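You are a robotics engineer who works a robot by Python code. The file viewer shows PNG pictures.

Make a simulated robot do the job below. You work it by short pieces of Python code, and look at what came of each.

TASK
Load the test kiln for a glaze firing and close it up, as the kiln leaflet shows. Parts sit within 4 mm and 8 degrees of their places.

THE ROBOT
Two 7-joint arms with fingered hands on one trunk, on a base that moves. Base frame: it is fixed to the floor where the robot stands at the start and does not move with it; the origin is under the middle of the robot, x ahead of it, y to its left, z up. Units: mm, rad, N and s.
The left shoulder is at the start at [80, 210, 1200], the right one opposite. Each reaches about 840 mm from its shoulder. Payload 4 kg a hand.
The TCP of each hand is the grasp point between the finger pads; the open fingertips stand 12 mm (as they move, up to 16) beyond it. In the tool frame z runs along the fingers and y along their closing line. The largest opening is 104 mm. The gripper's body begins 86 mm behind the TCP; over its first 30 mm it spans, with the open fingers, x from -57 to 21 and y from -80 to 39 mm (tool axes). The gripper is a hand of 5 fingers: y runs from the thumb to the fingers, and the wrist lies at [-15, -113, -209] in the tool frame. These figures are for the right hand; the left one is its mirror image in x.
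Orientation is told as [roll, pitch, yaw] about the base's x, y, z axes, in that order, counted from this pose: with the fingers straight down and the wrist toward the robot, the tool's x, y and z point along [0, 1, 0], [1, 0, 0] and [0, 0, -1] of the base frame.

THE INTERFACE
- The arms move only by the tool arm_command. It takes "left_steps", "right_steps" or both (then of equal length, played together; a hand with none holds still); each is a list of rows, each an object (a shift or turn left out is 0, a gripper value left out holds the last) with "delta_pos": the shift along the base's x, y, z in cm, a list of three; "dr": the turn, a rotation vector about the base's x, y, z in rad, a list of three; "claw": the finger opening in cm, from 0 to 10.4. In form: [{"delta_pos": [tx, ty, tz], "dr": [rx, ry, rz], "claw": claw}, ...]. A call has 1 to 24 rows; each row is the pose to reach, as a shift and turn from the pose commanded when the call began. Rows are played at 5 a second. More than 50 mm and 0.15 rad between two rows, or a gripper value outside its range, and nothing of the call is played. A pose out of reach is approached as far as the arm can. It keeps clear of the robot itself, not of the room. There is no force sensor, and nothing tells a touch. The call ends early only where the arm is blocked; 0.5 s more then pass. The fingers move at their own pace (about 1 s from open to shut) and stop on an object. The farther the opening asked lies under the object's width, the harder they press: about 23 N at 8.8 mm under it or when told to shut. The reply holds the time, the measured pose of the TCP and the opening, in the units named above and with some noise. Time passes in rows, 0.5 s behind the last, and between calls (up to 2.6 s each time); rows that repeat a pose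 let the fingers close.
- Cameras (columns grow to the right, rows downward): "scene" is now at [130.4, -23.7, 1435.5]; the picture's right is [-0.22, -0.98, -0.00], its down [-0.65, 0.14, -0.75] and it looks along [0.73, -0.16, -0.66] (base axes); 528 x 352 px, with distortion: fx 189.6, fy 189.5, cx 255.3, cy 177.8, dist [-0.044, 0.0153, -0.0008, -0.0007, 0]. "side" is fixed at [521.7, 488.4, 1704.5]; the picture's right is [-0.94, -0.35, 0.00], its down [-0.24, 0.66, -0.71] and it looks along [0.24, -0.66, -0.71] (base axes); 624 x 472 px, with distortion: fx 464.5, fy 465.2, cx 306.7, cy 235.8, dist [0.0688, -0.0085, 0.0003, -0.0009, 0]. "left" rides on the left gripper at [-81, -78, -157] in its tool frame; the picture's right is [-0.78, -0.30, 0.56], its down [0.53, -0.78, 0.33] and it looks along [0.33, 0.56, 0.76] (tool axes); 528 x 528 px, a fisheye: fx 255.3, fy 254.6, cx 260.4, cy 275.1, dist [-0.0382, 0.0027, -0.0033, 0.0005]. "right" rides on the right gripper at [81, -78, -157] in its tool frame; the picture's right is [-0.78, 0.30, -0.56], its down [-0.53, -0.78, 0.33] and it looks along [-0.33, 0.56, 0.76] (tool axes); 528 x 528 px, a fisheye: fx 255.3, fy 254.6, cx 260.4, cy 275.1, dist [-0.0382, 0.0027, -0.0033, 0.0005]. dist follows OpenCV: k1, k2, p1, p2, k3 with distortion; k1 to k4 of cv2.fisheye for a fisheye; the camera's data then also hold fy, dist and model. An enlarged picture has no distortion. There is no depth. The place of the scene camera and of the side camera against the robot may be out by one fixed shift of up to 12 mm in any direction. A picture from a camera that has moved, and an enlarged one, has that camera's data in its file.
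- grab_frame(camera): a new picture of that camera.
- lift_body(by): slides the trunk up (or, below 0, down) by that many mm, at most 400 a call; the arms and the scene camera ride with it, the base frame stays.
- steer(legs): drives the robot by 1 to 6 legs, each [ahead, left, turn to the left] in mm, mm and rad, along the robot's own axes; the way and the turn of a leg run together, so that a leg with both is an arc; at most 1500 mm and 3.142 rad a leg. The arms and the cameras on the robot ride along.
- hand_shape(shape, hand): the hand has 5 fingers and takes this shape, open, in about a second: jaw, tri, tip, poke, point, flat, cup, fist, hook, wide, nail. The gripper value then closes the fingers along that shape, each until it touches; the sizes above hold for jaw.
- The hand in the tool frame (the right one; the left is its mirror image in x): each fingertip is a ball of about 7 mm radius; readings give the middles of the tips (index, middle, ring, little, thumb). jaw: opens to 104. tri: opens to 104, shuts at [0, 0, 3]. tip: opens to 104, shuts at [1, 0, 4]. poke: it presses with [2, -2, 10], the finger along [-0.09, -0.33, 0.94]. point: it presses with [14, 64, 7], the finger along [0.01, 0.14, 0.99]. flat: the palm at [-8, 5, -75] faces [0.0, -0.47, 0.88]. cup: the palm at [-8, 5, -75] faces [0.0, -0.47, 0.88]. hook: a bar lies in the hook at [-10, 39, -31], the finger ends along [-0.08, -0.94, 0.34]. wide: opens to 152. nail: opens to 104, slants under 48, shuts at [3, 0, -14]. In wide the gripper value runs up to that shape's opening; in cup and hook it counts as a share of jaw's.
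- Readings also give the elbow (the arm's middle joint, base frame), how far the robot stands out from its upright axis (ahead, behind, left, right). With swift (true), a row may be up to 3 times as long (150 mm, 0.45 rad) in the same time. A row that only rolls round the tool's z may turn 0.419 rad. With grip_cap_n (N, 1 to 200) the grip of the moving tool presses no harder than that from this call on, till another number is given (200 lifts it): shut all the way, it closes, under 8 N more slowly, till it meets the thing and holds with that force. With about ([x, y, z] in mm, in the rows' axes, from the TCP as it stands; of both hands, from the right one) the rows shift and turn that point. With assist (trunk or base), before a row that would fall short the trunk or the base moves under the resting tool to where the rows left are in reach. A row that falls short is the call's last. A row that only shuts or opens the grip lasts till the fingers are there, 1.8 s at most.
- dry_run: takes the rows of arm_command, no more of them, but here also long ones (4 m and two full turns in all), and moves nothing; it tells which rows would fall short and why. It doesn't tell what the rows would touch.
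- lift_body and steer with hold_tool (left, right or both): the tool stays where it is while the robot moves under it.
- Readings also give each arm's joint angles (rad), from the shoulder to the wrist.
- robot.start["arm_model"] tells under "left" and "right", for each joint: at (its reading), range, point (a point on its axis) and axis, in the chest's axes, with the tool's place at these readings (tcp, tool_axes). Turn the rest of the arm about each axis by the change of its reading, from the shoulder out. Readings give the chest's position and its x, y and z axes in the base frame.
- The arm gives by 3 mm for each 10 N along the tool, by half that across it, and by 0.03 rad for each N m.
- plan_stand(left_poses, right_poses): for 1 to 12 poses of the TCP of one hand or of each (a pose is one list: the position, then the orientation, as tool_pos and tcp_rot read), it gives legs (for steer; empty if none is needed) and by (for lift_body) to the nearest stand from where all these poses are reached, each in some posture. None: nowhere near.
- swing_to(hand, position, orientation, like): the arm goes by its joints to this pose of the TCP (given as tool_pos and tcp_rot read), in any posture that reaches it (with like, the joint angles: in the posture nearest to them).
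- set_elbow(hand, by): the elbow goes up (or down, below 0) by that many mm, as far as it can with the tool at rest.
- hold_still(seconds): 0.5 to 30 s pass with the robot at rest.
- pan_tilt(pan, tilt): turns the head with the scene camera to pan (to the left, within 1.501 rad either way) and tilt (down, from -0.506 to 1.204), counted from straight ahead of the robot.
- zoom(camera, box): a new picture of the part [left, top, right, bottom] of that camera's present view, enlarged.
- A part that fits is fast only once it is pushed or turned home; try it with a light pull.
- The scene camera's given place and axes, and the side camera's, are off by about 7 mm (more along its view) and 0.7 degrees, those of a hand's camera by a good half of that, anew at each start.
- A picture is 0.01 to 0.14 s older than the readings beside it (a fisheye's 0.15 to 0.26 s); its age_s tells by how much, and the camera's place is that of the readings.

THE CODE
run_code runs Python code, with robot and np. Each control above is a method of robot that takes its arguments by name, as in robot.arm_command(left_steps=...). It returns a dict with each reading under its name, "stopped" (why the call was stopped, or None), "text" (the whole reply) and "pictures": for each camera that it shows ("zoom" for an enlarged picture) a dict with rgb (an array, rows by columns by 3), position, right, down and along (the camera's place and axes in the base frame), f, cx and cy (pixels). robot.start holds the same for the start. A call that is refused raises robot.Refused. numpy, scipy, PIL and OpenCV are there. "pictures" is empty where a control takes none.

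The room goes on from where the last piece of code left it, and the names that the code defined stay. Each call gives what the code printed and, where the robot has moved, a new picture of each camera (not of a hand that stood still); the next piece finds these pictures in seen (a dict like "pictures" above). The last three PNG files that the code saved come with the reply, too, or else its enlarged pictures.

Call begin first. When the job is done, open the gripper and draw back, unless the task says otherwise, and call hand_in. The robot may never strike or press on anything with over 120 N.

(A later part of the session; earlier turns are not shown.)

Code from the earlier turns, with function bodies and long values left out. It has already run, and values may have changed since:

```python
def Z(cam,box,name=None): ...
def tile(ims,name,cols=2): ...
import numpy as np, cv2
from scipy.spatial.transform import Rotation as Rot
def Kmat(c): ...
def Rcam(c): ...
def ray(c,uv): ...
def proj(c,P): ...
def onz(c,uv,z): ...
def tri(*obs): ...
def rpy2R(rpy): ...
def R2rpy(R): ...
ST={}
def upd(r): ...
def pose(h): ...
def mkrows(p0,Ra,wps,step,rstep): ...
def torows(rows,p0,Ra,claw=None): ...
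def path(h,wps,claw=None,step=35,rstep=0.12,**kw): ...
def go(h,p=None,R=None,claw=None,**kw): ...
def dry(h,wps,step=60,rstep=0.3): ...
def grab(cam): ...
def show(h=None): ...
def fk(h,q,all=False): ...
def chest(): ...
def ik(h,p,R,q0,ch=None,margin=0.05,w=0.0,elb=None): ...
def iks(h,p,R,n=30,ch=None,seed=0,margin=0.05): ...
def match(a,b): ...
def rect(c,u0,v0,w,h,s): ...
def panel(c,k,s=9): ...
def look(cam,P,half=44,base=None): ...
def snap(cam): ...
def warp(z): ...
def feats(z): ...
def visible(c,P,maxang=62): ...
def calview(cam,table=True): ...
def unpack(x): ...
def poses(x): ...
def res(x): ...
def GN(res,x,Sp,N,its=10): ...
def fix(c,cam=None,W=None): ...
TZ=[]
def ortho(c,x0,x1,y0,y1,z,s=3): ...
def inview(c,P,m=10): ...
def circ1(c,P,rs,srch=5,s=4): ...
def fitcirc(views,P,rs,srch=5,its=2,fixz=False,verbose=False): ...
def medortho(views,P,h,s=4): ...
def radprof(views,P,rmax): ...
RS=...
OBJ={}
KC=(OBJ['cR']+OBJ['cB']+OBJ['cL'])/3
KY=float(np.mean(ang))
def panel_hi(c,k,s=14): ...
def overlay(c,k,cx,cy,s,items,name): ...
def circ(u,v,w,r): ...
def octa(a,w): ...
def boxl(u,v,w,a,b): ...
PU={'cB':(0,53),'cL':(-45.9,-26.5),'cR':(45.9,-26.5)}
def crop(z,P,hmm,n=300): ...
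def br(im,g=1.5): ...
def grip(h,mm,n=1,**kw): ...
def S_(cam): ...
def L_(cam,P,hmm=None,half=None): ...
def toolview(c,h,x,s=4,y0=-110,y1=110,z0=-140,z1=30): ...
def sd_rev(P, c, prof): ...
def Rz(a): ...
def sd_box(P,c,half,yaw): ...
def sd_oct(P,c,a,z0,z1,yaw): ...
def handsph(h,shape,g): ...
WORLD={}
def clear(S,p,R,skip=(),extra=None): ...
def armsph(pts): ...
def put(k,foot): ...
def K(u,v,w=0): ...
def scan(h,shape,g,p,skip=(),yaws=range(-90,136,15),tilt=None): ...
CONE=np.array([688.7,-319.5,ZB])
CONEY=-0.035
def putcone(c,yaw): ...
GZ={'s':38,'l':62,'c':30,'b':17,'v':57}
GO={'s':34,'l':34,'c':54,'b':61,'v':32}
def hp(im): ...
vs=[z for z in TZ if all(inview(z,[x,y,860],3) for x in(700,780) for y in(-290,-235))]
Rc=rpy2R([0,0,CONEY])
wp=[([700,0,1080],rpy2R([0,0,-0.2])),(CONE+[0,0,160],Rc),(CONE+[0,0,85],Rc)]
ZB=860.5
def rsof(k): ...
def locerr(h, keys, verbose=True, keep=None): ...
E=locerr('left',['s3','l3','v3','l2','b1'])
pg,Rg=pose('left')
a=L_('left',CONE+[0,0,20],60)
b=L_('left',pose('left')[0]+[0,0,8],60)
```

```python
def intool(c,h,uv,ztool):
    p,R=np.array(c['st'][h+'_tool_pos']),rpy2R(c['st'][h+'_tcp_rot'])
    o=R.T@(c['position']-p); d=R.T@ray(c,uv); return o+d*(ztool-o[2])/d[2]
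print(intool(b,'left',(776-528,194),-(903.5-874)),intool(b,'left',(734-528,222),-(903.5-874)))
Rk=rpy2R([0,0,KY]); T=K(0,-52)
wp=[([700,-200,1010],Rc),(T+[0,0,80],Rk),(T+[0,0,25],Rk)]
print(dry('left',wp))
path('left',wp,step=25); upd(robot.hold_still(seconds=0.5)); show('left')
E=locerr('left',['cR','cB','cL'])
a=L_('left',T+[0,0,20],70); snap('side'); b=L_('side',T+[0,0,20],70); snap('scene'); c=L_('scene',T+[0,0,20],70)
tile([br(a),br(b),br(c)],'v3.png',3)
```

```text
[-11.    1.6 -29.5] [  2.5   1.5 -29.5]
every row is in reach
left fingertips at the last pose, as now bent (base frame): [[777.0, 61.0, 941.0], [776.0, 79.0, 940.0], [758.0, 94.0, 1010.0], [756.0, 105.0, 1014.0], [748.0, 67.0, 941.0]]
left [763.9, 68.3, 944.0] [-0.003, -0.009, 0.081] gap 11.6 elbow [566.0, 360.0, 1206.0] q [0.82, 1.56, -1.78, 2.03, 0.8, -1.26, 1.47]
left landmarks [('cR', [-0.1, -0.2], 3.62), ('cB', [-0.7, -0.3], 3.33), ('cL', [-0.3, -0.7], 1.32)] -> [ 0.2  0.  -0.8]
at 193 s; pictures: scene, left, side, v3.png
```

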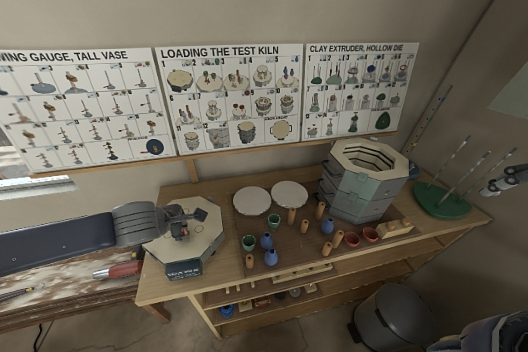

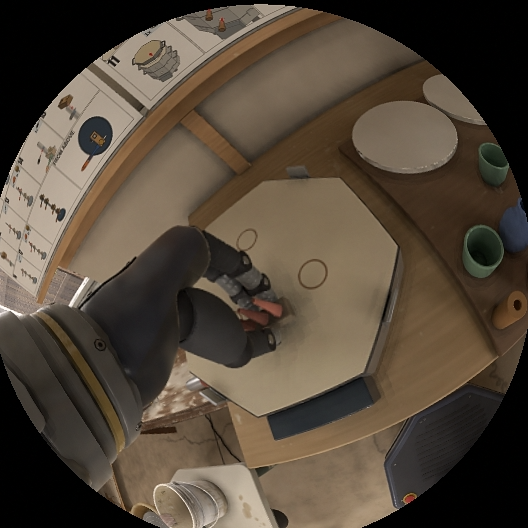

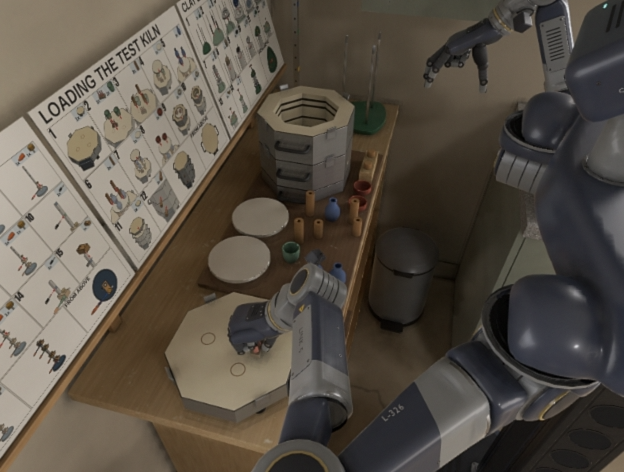

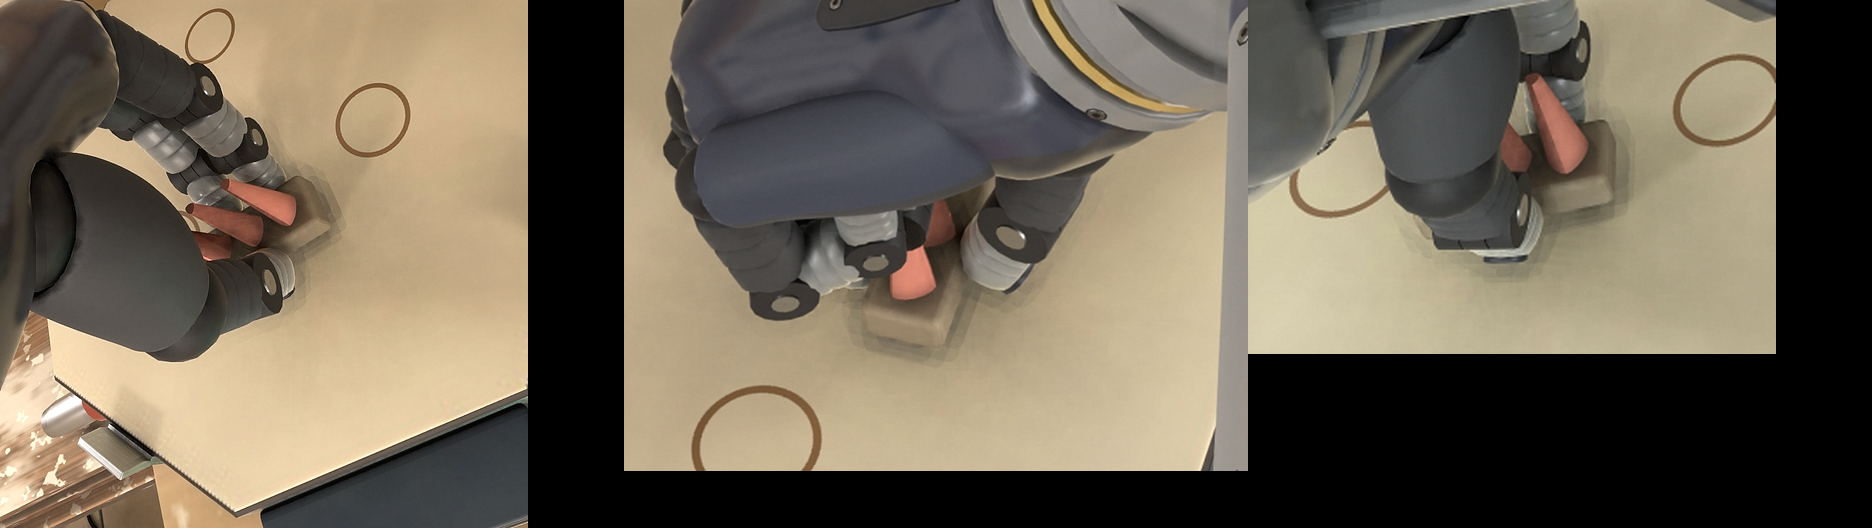

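```python
def toK(P): q=Rz(KY).T@(np.array(P)-KC); return np.array([-q[1],q[0],q[2]])
X,e=tri((a,(225,184)),(c,(286,79))); print(toK(X),e, toK(pose('left')[0]))
X2,e=tri((a,(289,222)),(c,(1571-1248,172))); print('foot of the cone, front',toK(X2),e)
def draw(c,curves,col=(0,255,255),g=1.3):
    im=br(c,g).copy()
    for P in curves:
        cv2.polylines(im,[np.round(proj(c,np.array(P))*16).astype(np.int32)],False,col,1,cv2.LINE_AA,4)
    return im
def KK(A): return np.array([K(*p) for p in A])
w=toK(X)[2]-43
tile([draw(crop(z,T+[0,0,20],40,450),[KK(boxl(0,-52,w,22,9)),KK(boxl(0,-52,w+11,22,9))]) for z in(a,b,c)],'v4.png',3)
```

```text
[ 13.1 -52.1  55.8] [0.4, 0.4] [ -0.1 -50.7  24.1]
foot of the cone, front [ 13.6 -56.   23.8] [0.8, 0.8]
at 193 s; pictures: v4.png
```

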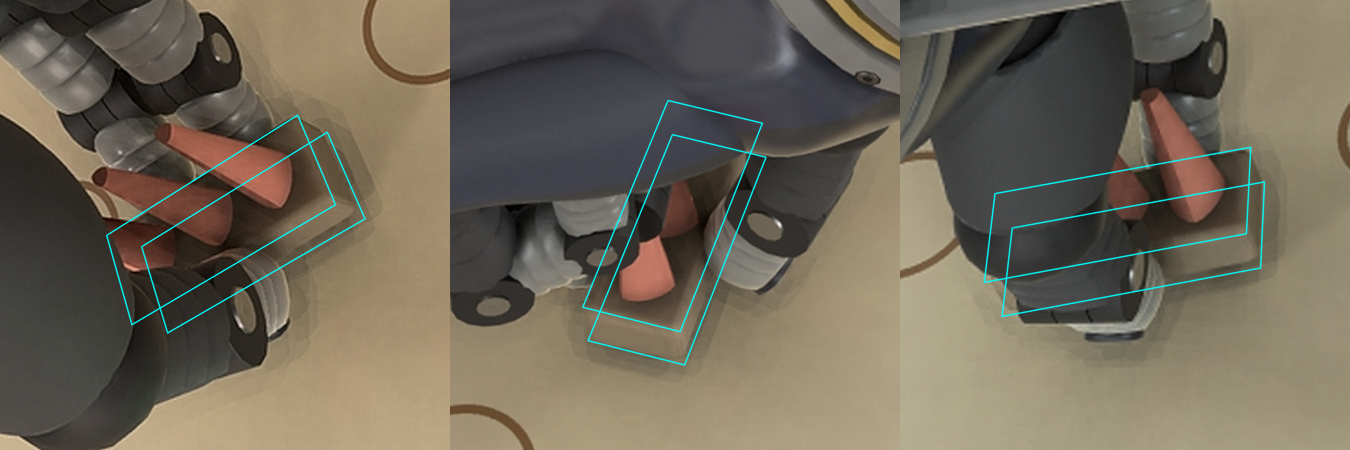

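```python
def rel(h,d,step=8,claw=None,dr=(0,0,0),**kw):
    d=np.array(d,float); dr=np.array(dr,float); n=int(max(1,np.ceil(np.linalg.norm(d)/step),np.ceil(np.linalg.norm(dr)/0.1)))
    while n>0:
        m=min(n,24); f=m/n; rows=[{'delta_pos':list(map(float,d*f*i/m/10)),'dr':list(map(float,dr*f*i/m))} for i in range(1,m+1)]
        if claw is not None:
            for r_ in rows: r_['claw']=claw/10
        r=upd(robot.arm_command(**{h+'_steps':rows},**kw)); d=d*(1-f); dr=dr*(1-f); n-=m
        if r.get('stopped'): break
    return r
def wait(s=0.5): return upd(robot.hold_still(seconds=s))
rel('left',[0,0,-12.8],step=3); wait(); show('left')
grip('left',30,3); wait(); show('left')
rel('left',[0,0,50],step=10); rel('left',[-20,60,70],step=30); wait(); show('left')
def views(P,hmm=70,cams=('left','right','side','scene')):
    L=[]
    for cam in cams:
        c=S_(cam)
        if visible(c,P,60): L.append(L_(cam,P,hmm))
    return L
L=views(T+[0,0,10])
tile([draw(crop(z,T+[0,0,20],40,450),[KK(boxl(0,-52,0,22,9)),KK(boxl(0,-52,11,22,9))]) for z in L],'v5.png',3)
```

```text
left [764.8, 68.7, 931.7] [-0.003, -0.009, 0.081] gap 12.0 elbow [562.0, 362.0, 1199.0] q [0.82, 1.53, -1.82, 2.02, 0.76, -1.25, 1.48]
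left [765.0, 68.5, 931.7] [-0.003, -0.009, 0.081] gap 29.0 elbow [562.0, 362.0, 1199.0] q [0.82, 1.53, -1.82, 2.02, 0.76, -1.25, 1.48]
left [743.5, 129.6, 1051.1] [-0.003, -0.007, 0.08] gap 29.1 elbow [485.0, 399.0, 1260.0] q [1.12, 1.73, -1.46, 2.13, 1.17, -1.3, 1.18]
at 203 s; pictures: scene, left, side, v5.png
```

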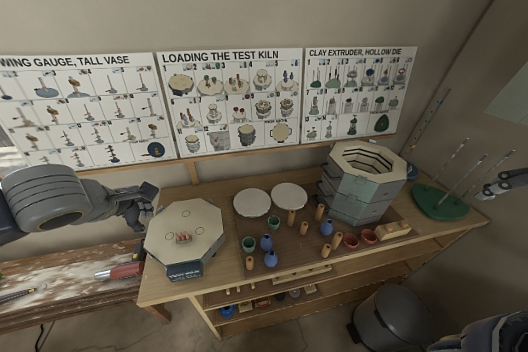

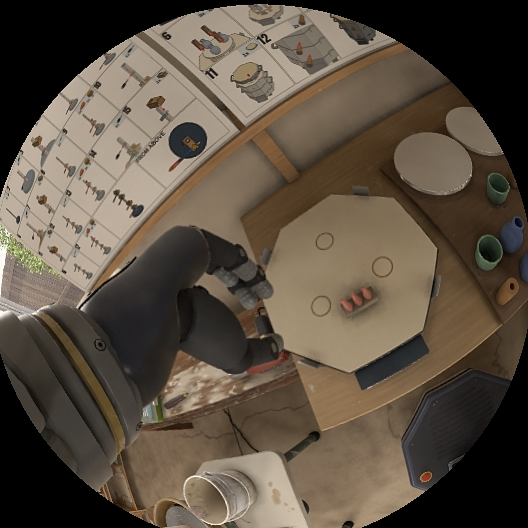

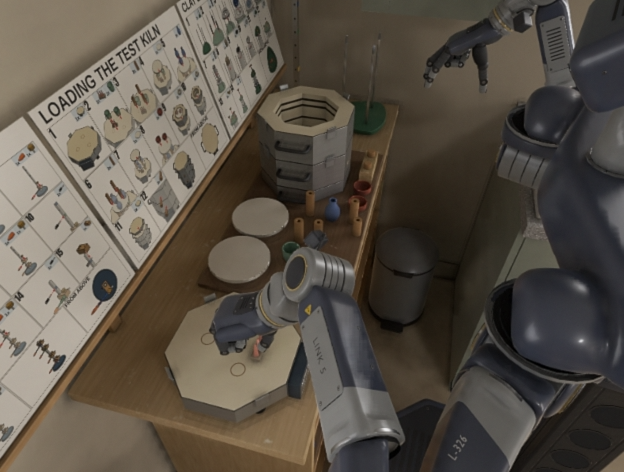

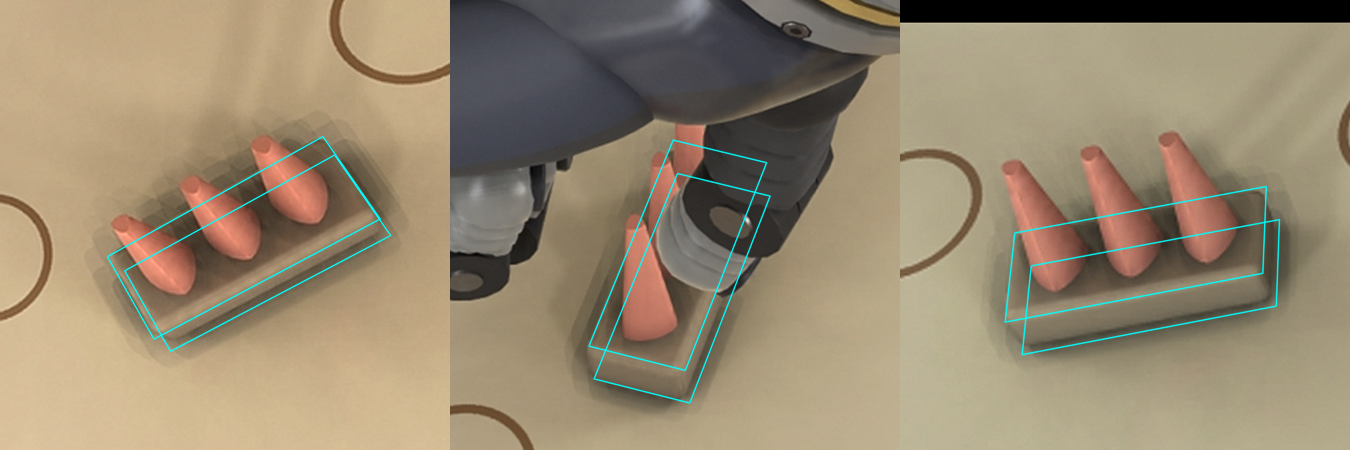

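```python
putcone(K(0,-52),KY)
HT={'s':48.3,'l':72.3,'c':39.0,'b':22.5,'v':62.8}
def kind(k): return k.rstrip('0123456789')
def near(P,n=4,ex=()):
    ks=[k for k in OBJ if k not in ex and k[0]!='p' and not k.startswith('sh') and k not in HIDE]
    return sorted(ks,key=lambda k:np.linalg.norm(OBJ[k][:2]-P[:2]))[:n]
HIDE=set()
def travel(h,p,R,zsafe,claw=None,step=30):
    p0,Ra=pose(h); z=max(zsafe,p[2]); wp=[]
    if p0[2]<z-1: wp.append((np.r_[p0[:2],z],Ra))
    wp+=[(np.r_[p[:2],z],R),(p,R)]
    t=dry(h,wp)
    assert 'every row' in t,t
    path(h,wp,claw=claw,step=step); wait()
    assert np.linalg.norm(pose(h)[0]-p)<5,pose(h)[0]
def pick(h,k,yaw,zsafe,cap=7,gz=None,go_=None,lift=True):
    t=kind(k); gz=gz or GZ[t]; g=go_ or GO[t]; R=rpy2R([0,0,np.radians(yaw)]); top=OBJ[k]; foot=top-[0,0,HT[t]]
    G=foot+[0,0,gz+3.5]
    travel(h,top+[0,0,22],R,zsafe,claw=g)
    E=locerr(h,[k]+near(top,3,(k,))); p,Rm=pose(h); p=p+E*[1,1,0.5]
    d=G-p; rel(h,[d[0],d[1],0],dr=Rot.from_matrix(R@Rm.T).as_rotvec()*0.5); rel(h,[0,0,d[2]],step=7); wait(); print('at grasp',pose(h)[0]-G)
    grip(h,0,4,grip_cap_n=cap); wait(); print('gap',ST[h+'_finger_gap'],ST[h+'_fingertips'])
    HOLD[h]=dict(k=k,dz=G[2]-foot[2]); snap(h); a=L_(h,top,50)
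    if lift:
        rel(h,[0,0,21],step=7); rel(h,[0,0,60],step=20); wait(); p,R=pose(h); snap(h); b=L_(h,p+(top-G),50)
        print('gap',ST[h+'_finger_gap']); WORLD.pop(k,None); HIDE.add(k); return a,b
    return a,a
HOLD={}
for u in(-39,39):
    for h in['left','right']: print(u,h,scan(h,'tri',54,K(u,22.5,33.5)))
a,b=pick('left','c2',-32,1020); tile([br(a),br(b)],'v1.png')
```

```text
-39 left -90:22.4kiln -75:22.4kiln -60:22.4kiln -45:22.4kiln -30:22.4kiln -15:22.4kiln 0:22.4kiln 15:22.4kiln 30:22.4kiln 45:22.4kiln 60:22.4kiln! 75:22.4kiln! 90:-3.2ledge! 105:-25.1ledge! 120:-40.0ledge! 135:-46.9ledge!
-39 right -30:22.4kiln! -15:22.4kiln 0:22.4kiln 15:22.4kiln 30:22.4kiln 45:22.4kiln 60:22.4kiln 75:22.4kiln 90:22.4kiln 105:18.1ledge!
39 left -90:22.4kiln -75:22.4kiln -60:22.4kiln -45:22.4kiln -30:22.4kiln -15:22.4kiln 0:22.4kiln 15:22.4kiln 30:22.4kiln 45:22.4kiln! 60:22.4kiln! 75:22.4kiln! 90:-3.1ledge! 105:-24.9ledge! 120:-39.8ledge! 135:-46.7ledge!
39 right -60:22.4kiln! -45:22.4kiln -30:22.4kiln -15:22.4kiln 0:22.4kiln 15:22.4kiln 30:22.4kiln 45:22.4kiln 60:22.4kiln 75:22.4kiln 90:22.4kiln 105:18.2ledge 120:-8.8ledge!
left landmarks [('c2', [0.5, -0.5], 1.65), ('l1', [0.1, -0.1], 2.94), ('v1', [0.3, -0.0], 2.36), ('s2', [0.2, -0.4], 3.68)] -> [ 0.2 -0.2  0.1]
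at grasp [-0.6  0.6  0. ]
gap 31.2 [[-9.3, 21.7, 4.0], [9.8, 22.1, 3.7], [24.9, -5.5, -65.0], [37.1, -5.7, -69.7], [-0.9, -26.2, 3.7]]
gap 31.8
at 218 s; pictures: scene, left, side, v1.png
```

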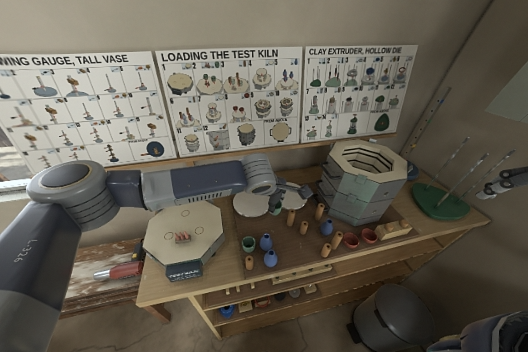

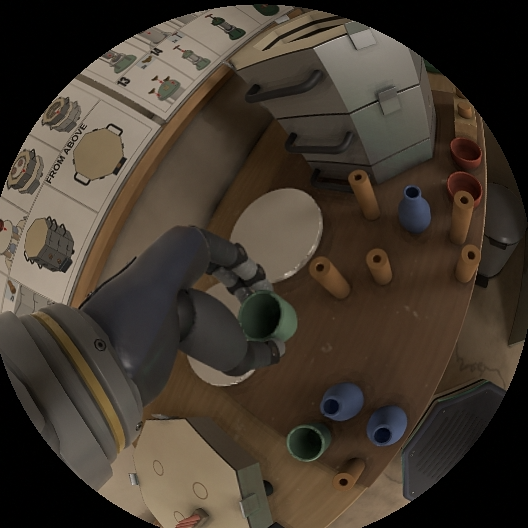

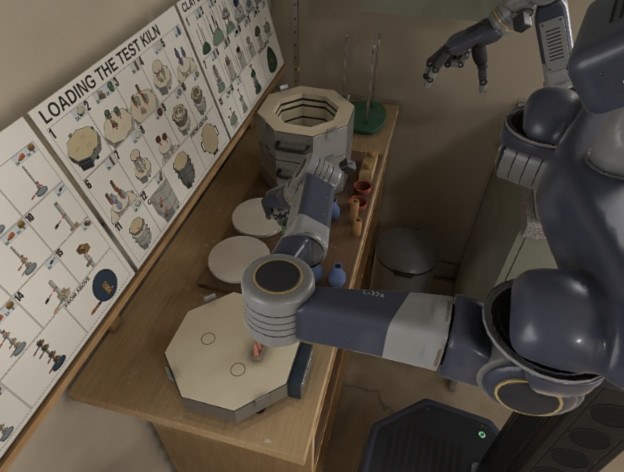

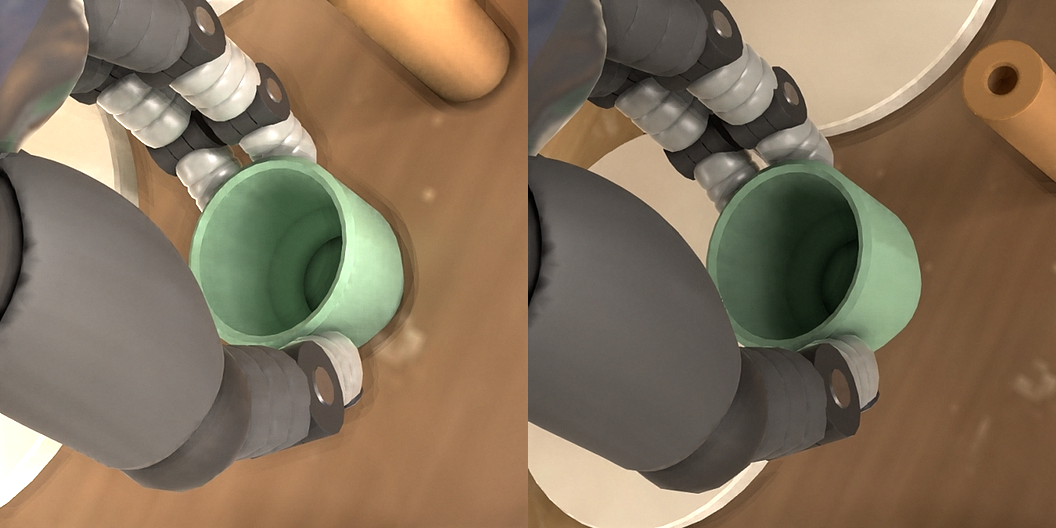

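```python
def inhand(h,verbose=True):
    H=HOLD[h]; k=H['k']; p,R=pose(h); top=p+[0,0,HT[kind(k)]-H['dz']]
    snap(h); z=L_(h,top,45); Q,q=circ1(z,top,rsof(k),5); o=R.T@(Q-p)
    if verbose: print('in hand (tool axes)',o,round(q,2))
    return Q,q,z
def hover(h,uvw,yaw,zsafe,marks,hz=10):
    H=HOLD[h]; R=rpy2R([0,0,np.radians(yaw)]); F=K(*uvw); H['F']=F; H['R']=R
    travel(h,F+[0,0,H['dz']+hz+15],R,zsafe,step=25); rel(h,[0,0,-15],step=5); wait()
    for it in range(3):
        E=locerr(h,marks); Q,q,z=inhand(h); p,Rm=pose(h)
        d=F[:2]-(Q+E)[:2]; print('off',-d,'rot',np.round(Rot.from_matrix(R@Rm.T).as_rotvec(),3).tolist())
        H['down']=p[2]+0.5*E[2]-H['dz']-F[2]
        if np.linalg.norm(d)<0.7 or it==2 or np.linalg.norm(d)>6: break
        rel(h,[d[0],d[1],0]); wait()
    return z
def setdown(h,press=0.6,g=None,up=45):
    H=HOLD[h]; k=H['k']; t=kind(k)
    rel(h,[0,0,-(H['down']+press)],step=2.5); wait(); print('down',pose(h)[0]-H['F']-[0,0,H['dz']])
    grip(h,g or GO[t]-2,4); wait(); snap(h); top=H['F']+[0,0,HT[t]]; a=L_(h,top,45)
    rel(h,[0,0,16],step=4); rel(h,[0,0,up-16],step=12); wait()
    OBJ[k]=top; put(k,H['F']); TARGET[k]=top.copy(); HIDE.discard(k); return a
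TARGET={}
def measure(keys,cams=('left','right','side','scene'),name=None,hmm=90):
    P=np.mean([OBJ[k] for k in keys],0); L=views(P,hmm,cams); ims=[]
    for k in keys:
        X,e=fitcirc(L,OBJ[k],rsof(k),srch=5,fixz=True); OBJ[k]=X; put(k,X-[0,0,HT.get(kind(k),10)])
        print(k,'error (u,v,w)',toK(X)-toK(TARGET[k]),'res',e)
    if name:
        def cc(k): t=np.linspace(0,2*np.pi,40); return TARGET[k]+max(rsof(k))*np.c_[np.cos(t),np.sin(t),0*t]
        tile([draw(crop(z,P,hmm,480),[cc(k) for k in keys]) for z in L],name,2 if len(L)!=3 else 3)
    return L
z=hover('left',(-39,22.5,0),-20,1020,['cR','cB'])
snap('side'); b=L_('side',HOLD['left']['F']+[0,0,30],70); snap('scene'); c=L_('scene',HOLD['left']['F']+[0,0,30],70)
tile([br(z),br(b),br(c)],'v2.png',3)
```

```text
left landmarks [('cR', [0.5, 0.9], 3.62), ('cB', [0.3, 0.9], 3.69)] -> [ 0.5  0.9 -0.1]
in hand (tool axes) [-1.7 -1.9 -5.5] 1.56
off [-1.1  1.4] rot [-0.001, 0.003, -0.003]
left landmarks [('cR', [0.7, -0.2], 3.53), ('cB', [1.1, 0.1], 3.51)] -> [0.5 0.  0.8]
in hand (tool axes) [-0.1 -1.6 -5.5] 1.5
off [0.  0.3] rot [-0.001, 0.004, -0.006]
at 228 s; pictures: scene, left, side, v2.png
```

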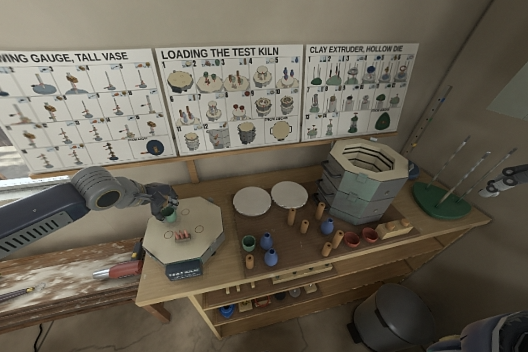

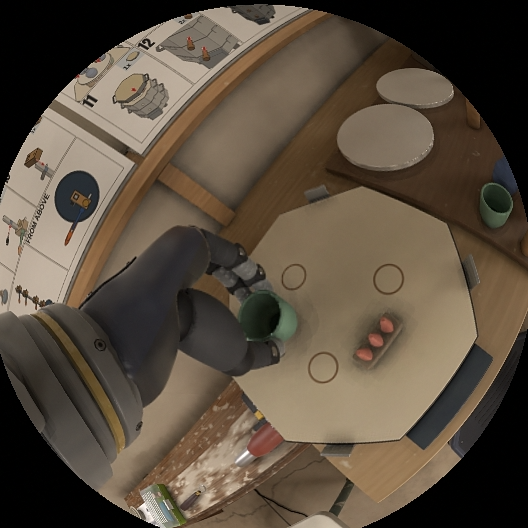

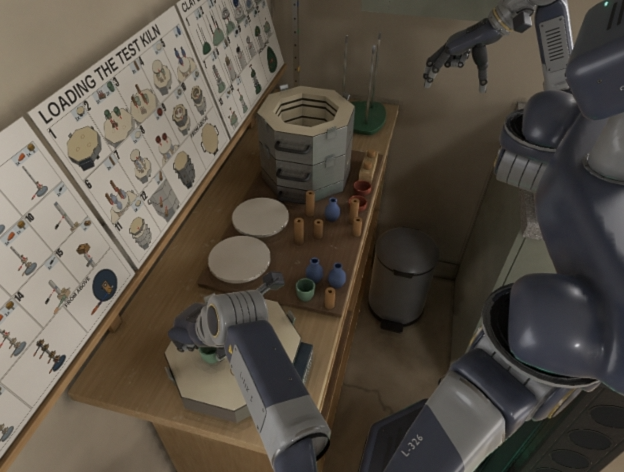

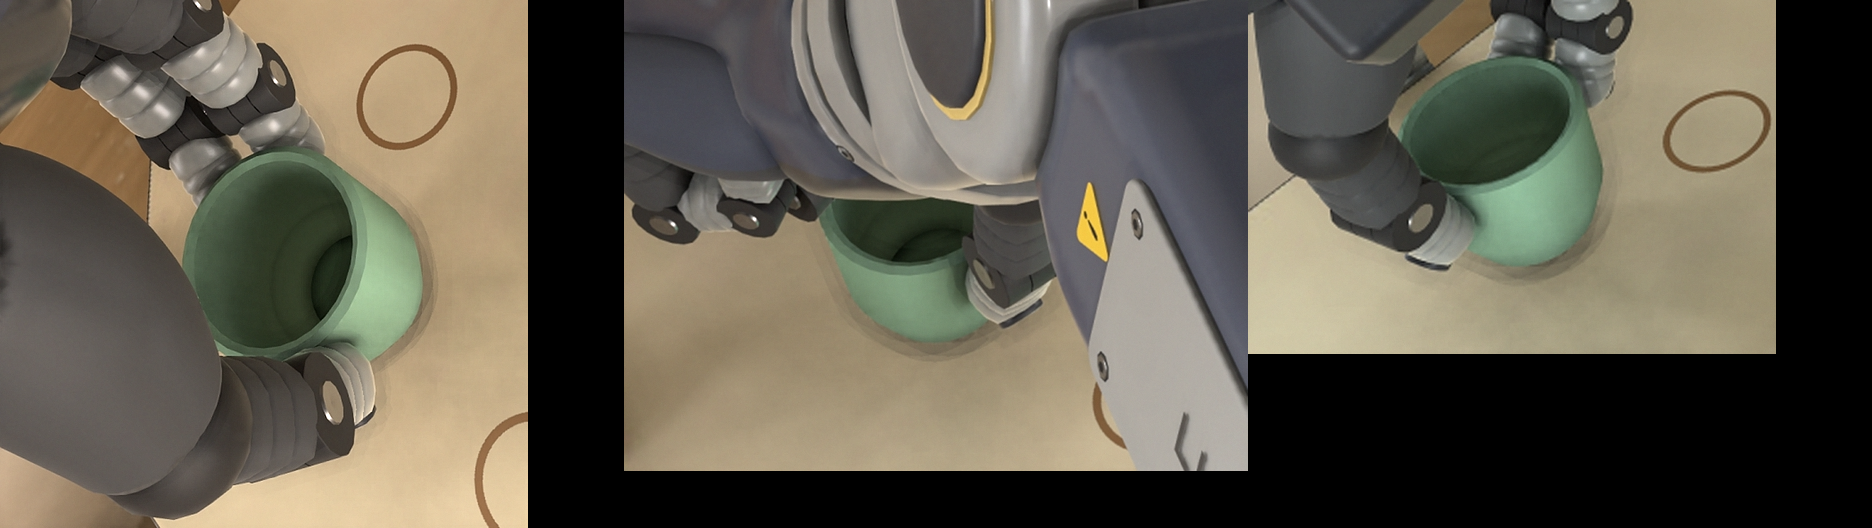

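```python
RS['c']=[18,21]; RS['b']=[22.25,24.9]
a=setdown('left'); go('left',[700,260,1090],rpy2R([0,0,-0.3])); wait()
L=measure(['c2'],name='v3.png')
```

```text
down [ 2.1 -0.5  0.1]
c2 error (u,v,w) [ 0.1  1.1 -0. ] res [0.4 0.4 0.9]
at 240 s; pictures: scene, left, side, v3.png
```

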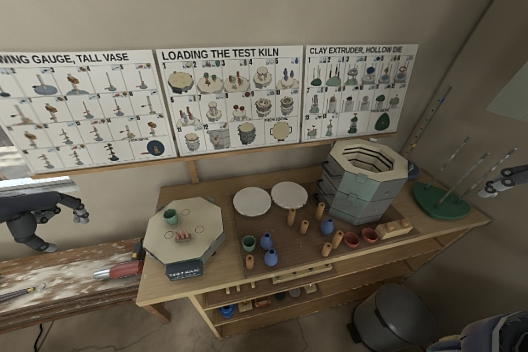

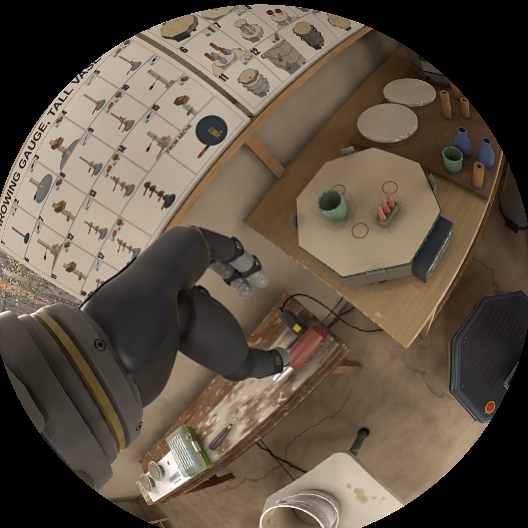

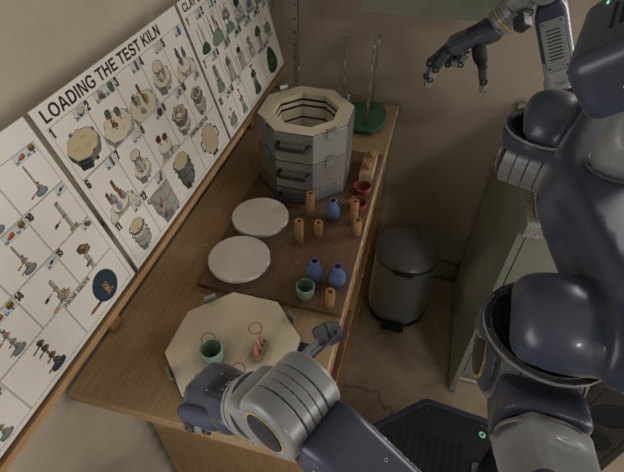

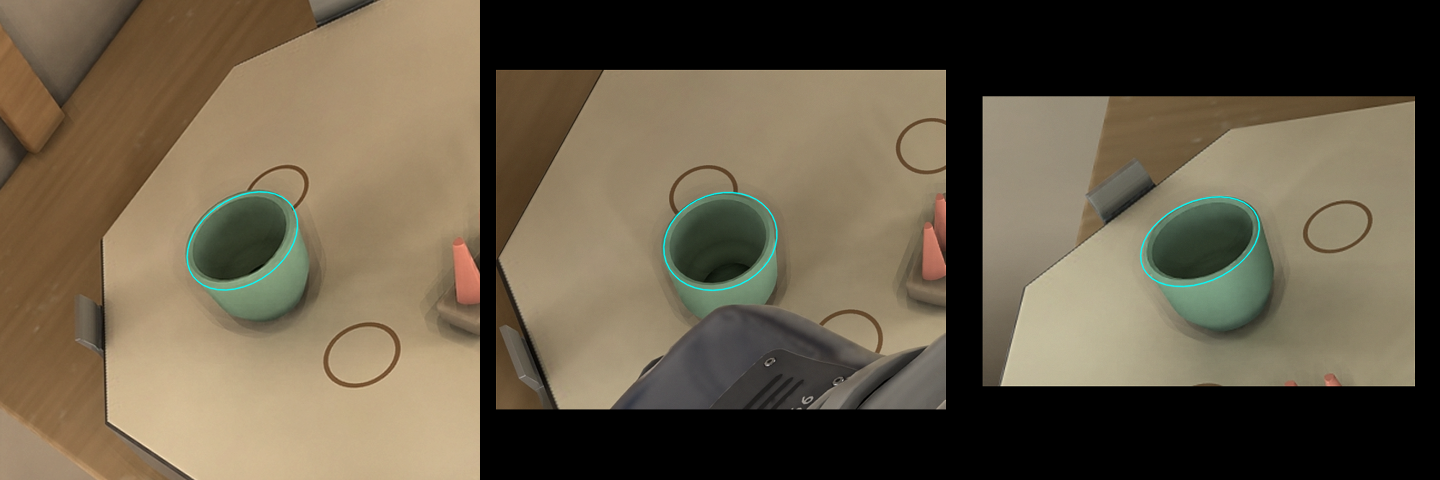

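```python
go('left',[640,330,1130],rpy2R([0,0,-0.3]))
go('right',[620,-300,1130],rpy2R([0,0,0.3])); show('right')
print(scan('right','tri',54,[*OBJ['c1'][:2],ZB+33.5],skip=('c1',),yaws=range(20,50,3)))
print(scan('right','tri',54,K(39,22.5,33.5)))
a,b=pick('right','c1',36,1020)
z=hover('right',(39,22.5,0),25,1020,['cR','cB','cL','c2'])
snap('side'); c=L_('side',HOLD['right']['F']+[0,0,30],70)
tile([br(b),br(z),br(c)],'v2.png',3)
```

```text
right [620.2, -300.0, 1129.7] [0.002, 0.005, 0.299] gap 94.8 elbow [422.0, -590.0, 1184.0] q [1.37, 1.57, -0.74, 2.32, 1.74, -1.67, 0.68]
20:6.2s1 23:8.1s1 26:10.1s1 29:12.1s1 32:14.2s1 35:16.3v1 38:14.5v1 41:12.6v1 44:10.8v1 47:9.0v1
-60:16.4c2! -45:22.4kiln -30:22.4kiln -15:22.4kiln 0:22.4kiln 15:22.4kiln 30:22.4kiln 45:20.8c2 60:11.7c2 75:6.5c2 90:4.3c2 105:0.6c2 120:-8.8ledge!
right landmarks [('c1', [-0.9, 1.1], 2.11), ('v1', [0.8, 1.1], 1.33), ('s1', [-0.1, 1.0], 3.53), ('v2', [-0.4, 2.0], 2.19)] -> [ 0.1  1.1 -0.6]
at grasp [0.6 0.3 0.4]
gap 31.7 [[8.4, 22.5, 4.9], [-9.6, 21.5, 4.0], [-25.3, -6.0, -63.1], [-36.3, -5.8, -70.8], [-0.7, -25.3, 2.7]]
gap 31.7
right landmarks [('cR', [0.2, 1.0], 3.4), ('cB', [0.5, 1.0], 3.37), ('cL', [0.3, 1.1], 3.54), ('c2', [0.7, 1.6], 1.91)] -> [0.1 1.1 0.7]
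in hand (tool axes) [-0.8 -0.8 -5.5] 1.62
off [ 0.2 -0.5] rot [-0.004, 0.005, 0.0]
at 264 s; pictures: scene, right, left, side, v2.png
```

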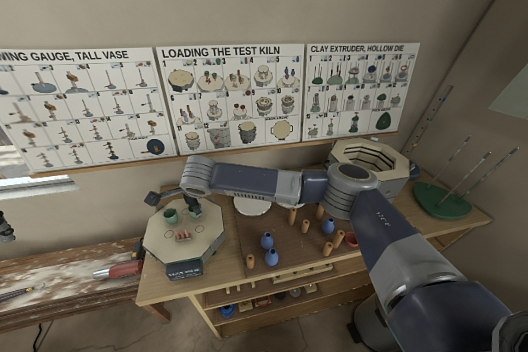

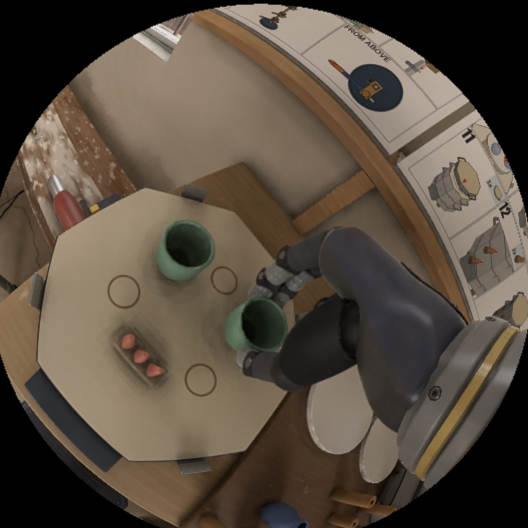

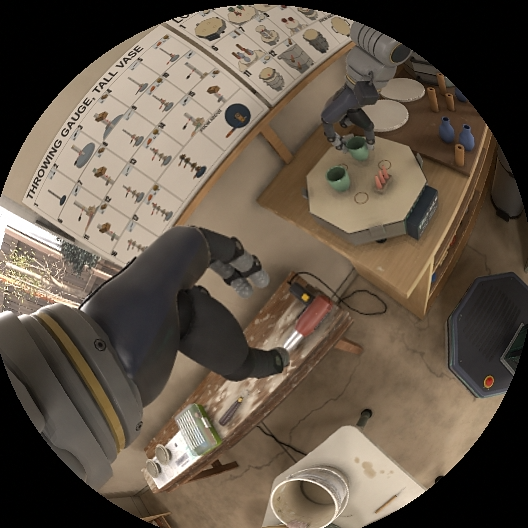

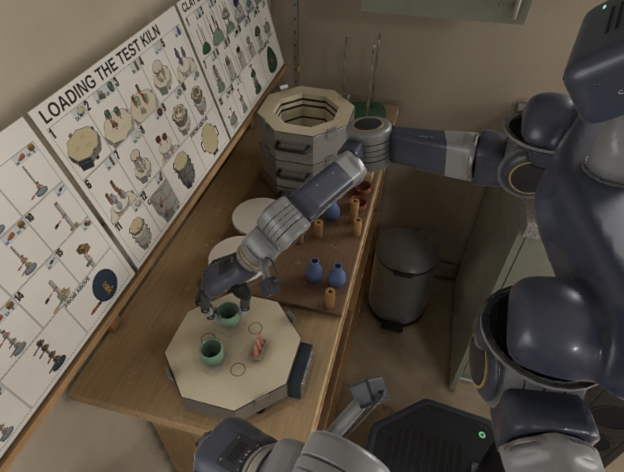

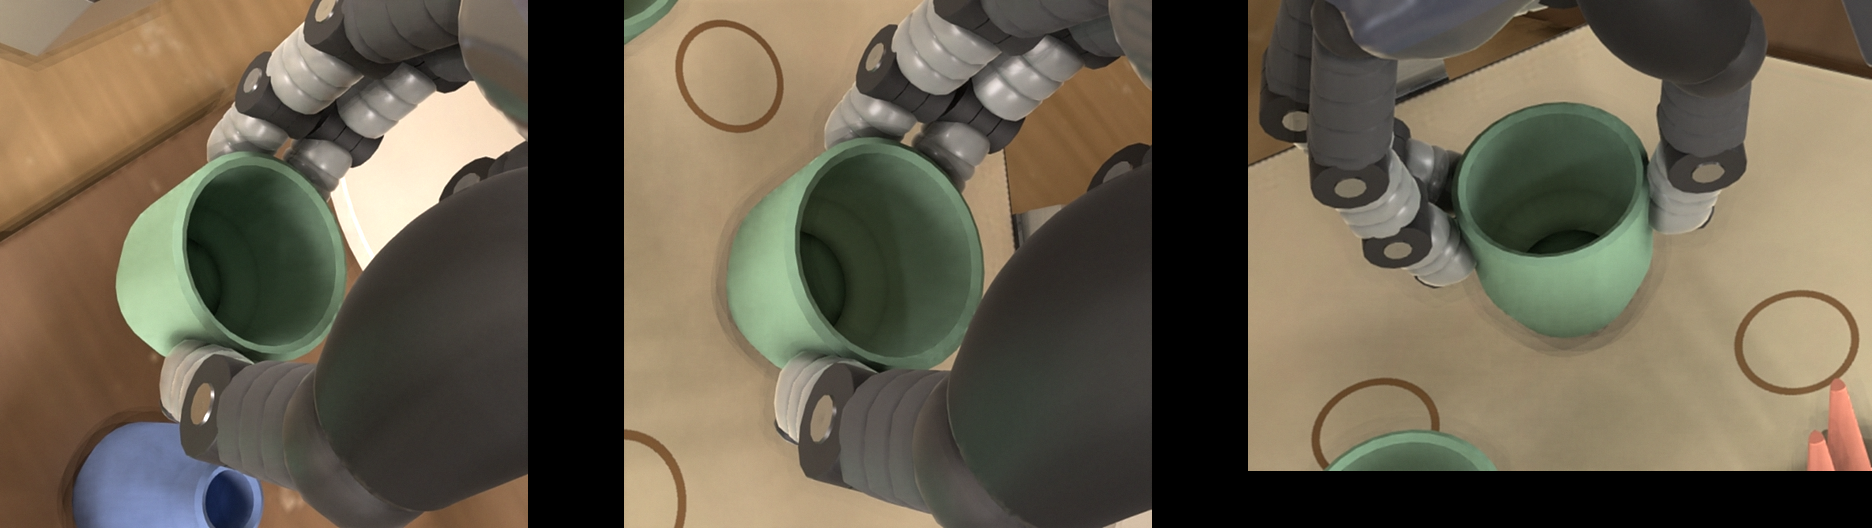

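```python
a=setdown('right'); go('right',[760,-130,1060],rpy2R([0,0,0.4])); wait()
L=measure(['c1','c2'],name='v3.png')
for k,(u,v) in PU.items():
    for h in['right','left']: print(k,h,scan(h,'tri',30,K(u,v,GZ['s']+3.5)))
for k in ['s1','s2','s3']:
    for h in['right','left']: print(k,h,scan(h,'tri',32,[*OBJ[k][:2],ZB+GZ['s']+3.5],skip=(k,)))
```

```text
down [ 1.3 -1.1  0.8]
c1 error (u,v,w) [-1.1 -0.1 -0. ] res [1.  0.4 0.1 1.1]
c2 error (u,v,w) [-0.2  1.  -0. ] res [0.9 0.5 0.1 1. ]
cB right -45:-2.9c2! -30:-0.8c2! -15:3.4c2 0:8.9c2 15:5.7c1 30:0.7c1 45:-2.5c1 60:-3.1c1 75:-0.9c1 90:-1.1c2! 105:-12.3ledge!
cB left -90:-2.6c1 -75:0.9c1 -60:-2.1c2 -45:-2.9c2 -30:-0.8c2 -15:3.4c2 0:8.9c2 15:5.7c1 30:0.7c1 45:-2.5c1 60:-3.1c1! 75:-6.3ledge! 90:-33.7ledge! 105:-55.5ledge! 120:-70.4ledge! 135:-77.3ledge!
cL right -45:-0.1c2! -30:-2.5c2 -15:-2.4c2 0:-2.8c2 15:-3.0c2 30:-2.7c2 45:1.6c2 60:4.9k2 75:7.9k2 90:13.7k2 105:19.5c2 120:13.5c2!
cL left -90:5.5k2 -75:11.6c2 -60:5.6c2 -45:-0.7c2 -30:-3.0c2 -15:-3.0c2 0:-1.9c2 15:-2.6c2 30:-1.9c2 45:1.8c2! 60:4.9k2! 75:7.9k2! 90:13.7k2! 105:19.5c2! 120:9.0ledge! 135:2.1ledge!
cR right -90:17.8k0! -75:11.3k0! -60:6.3k0! -45:4.8k0! -30:-0.2c1! -15:-2.7c1 0:-2.8c1 15:-2.9c1 30:-3.0c1 45:-3.0c1 60:0.2c1 75:6.5c1 90:9.5k0 105:3.6k0 120:2.8k0 135:1.6k0!
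cR left -90:17.8k0 -75:11.3k0 -60:6.3k0 -45:4.8k0 -30:-0.6c1 -15:-3.0c1 0:-3.0c1 15:-2.6c1 30:-2.9c1! 45:-2.5c1! 60:0.5c1! 75:6.3c1! 90:9.6k0! 105:2.5k0! 120:-1.0k0!
s1 right -75:2.1v2! -60:6.3v2! -45:12.3v2! -30:15.0v2! -15:19.2v2! 0:21.9v2 15:24.0v2 30:28.7v1 45:23.7v2 60:17.8v2 75:13.4v2 90:11.5v2 105:12.3v2 120:15.7v2 135:21.0v2
s1 left -90:3.5v2 -75:9.9v2 -60:10.3v2 -45:13.4v2 -30:18.9v2 -15:25.3v2 0:31.2v1 15:36.0v2! 30:29.8v2! 45:23.7v2! 60:17.8v2! 75:13.4v2! 90:11.5v2!
s2 right -90:15.7v3! -75:17.6v3! -60:22.3l2! -45:19.1l2 -30:22.7l2 -15:15.6l1 0:6.4l1 15:-0.8l1 30:-2.5l1 45:-7.6l1 60:-10.3l1 75:-2.6stack 90:-22.0stack 105:-32.6stack 120:-28.9stack 135:-22.5stack!
s2 left -90:16.7l1 -75:15.5l1 -60:10.7l1 -45:8.5l1 -30:5.9l1 -15:0.8l1 0:-0.7l1 15:-3.0l1 30:-11.1l1!
s3 right -90:-7.8l3! -75:-9.8l3! -60:-12.2l3! -45:-14.0l3 -30:-3.8l3 -15:-1.3l3 0:-0.9l3 15:1.9l3 30:3.5l3 45:6.1l3 60:11.3l3 75:8.7l3 90:0.2l3 105:-6.9l3 120:-10.4stack! 135:-12.5stack!
s3 left -90:-7.4l3 -75:-15.6l3 -60:-8.3l3 -45:-10.3l3 -30:-5.3l3 -15:3.6l3 0:12.6l3 15:19.3l3 30:25.7l3!
at 273 s; pictures: scene, right, side, v3.png
```

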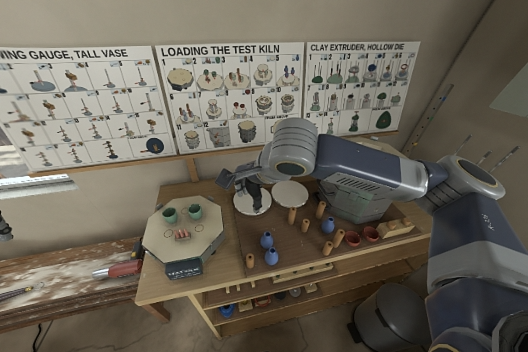

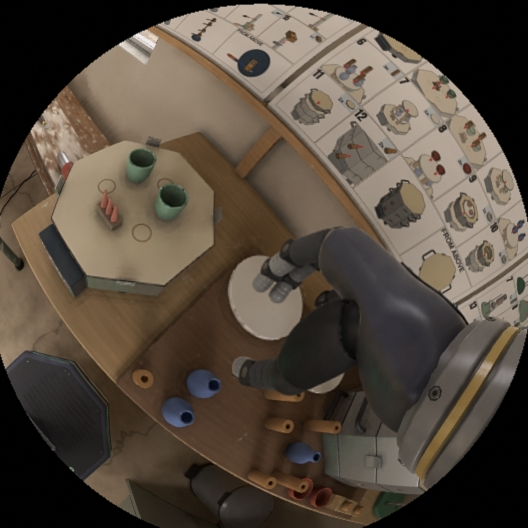

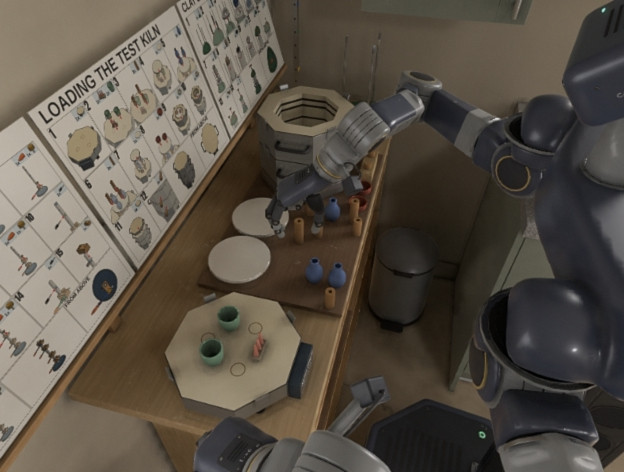

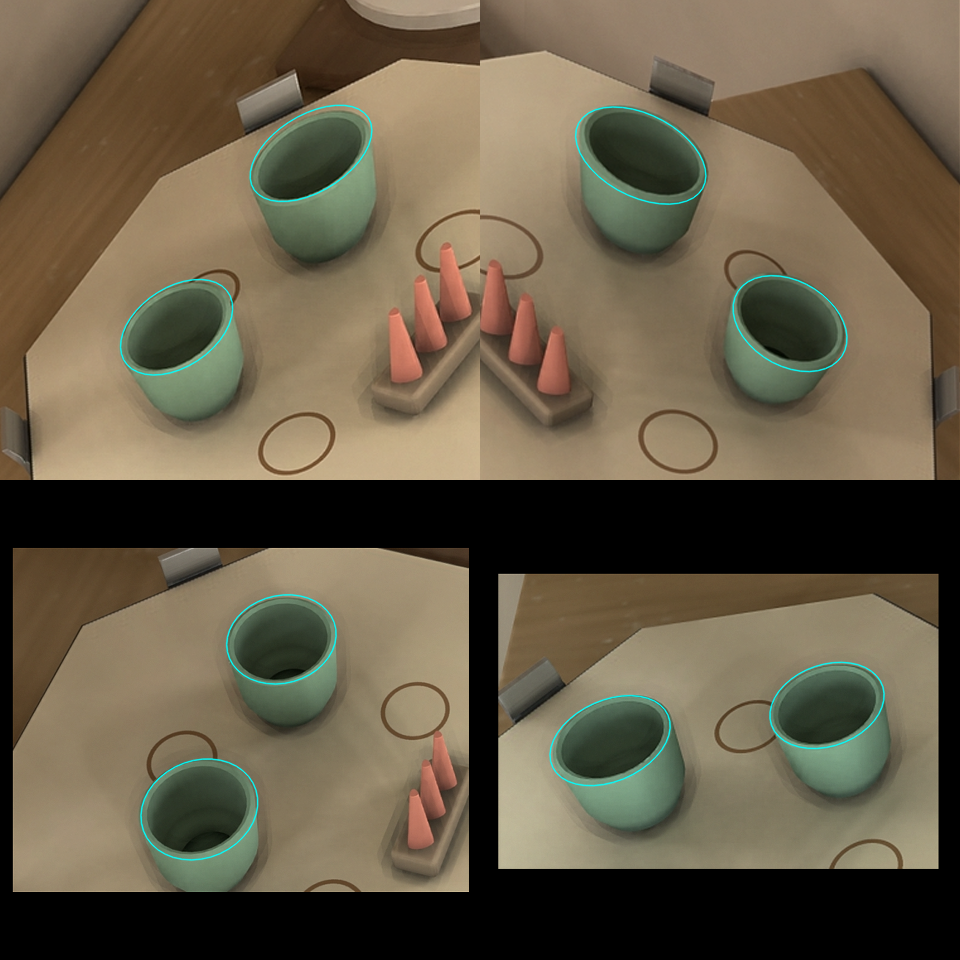

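```python
GO['s']=32; GO['l']=32
a,b=pick('right','s2',-28,1020,cap=5)
snap('side'); p=pose('right')[0]; c=L_('side',p+[0,0,-10],70)
tile([br(a),br(b),br(c)],'v1.png',3)
```

```text
right landmarks [('s2', [-0.4, -0.8], 3.23), ('l1', [-0.7, -0.5], 3.44), ('v3', [4.0, 5.0], 1.14), ('l2', [-1.0, -0.3], 1.5)] -> [-0.5 -0.8 -0.4]
at grasp [-0.3  0.6 -0.6]
gap 14.3 [[9.3, 12.7, 3.6], [-8.0, 14.8, 3.4], [-24.7, -6.3, -62.6], [-36.8, -6.3, -69.3], [0.7, -17.1, 2.9]]
gap 14.6
at 284 s; pictures: scene, right, side, v1.png
```

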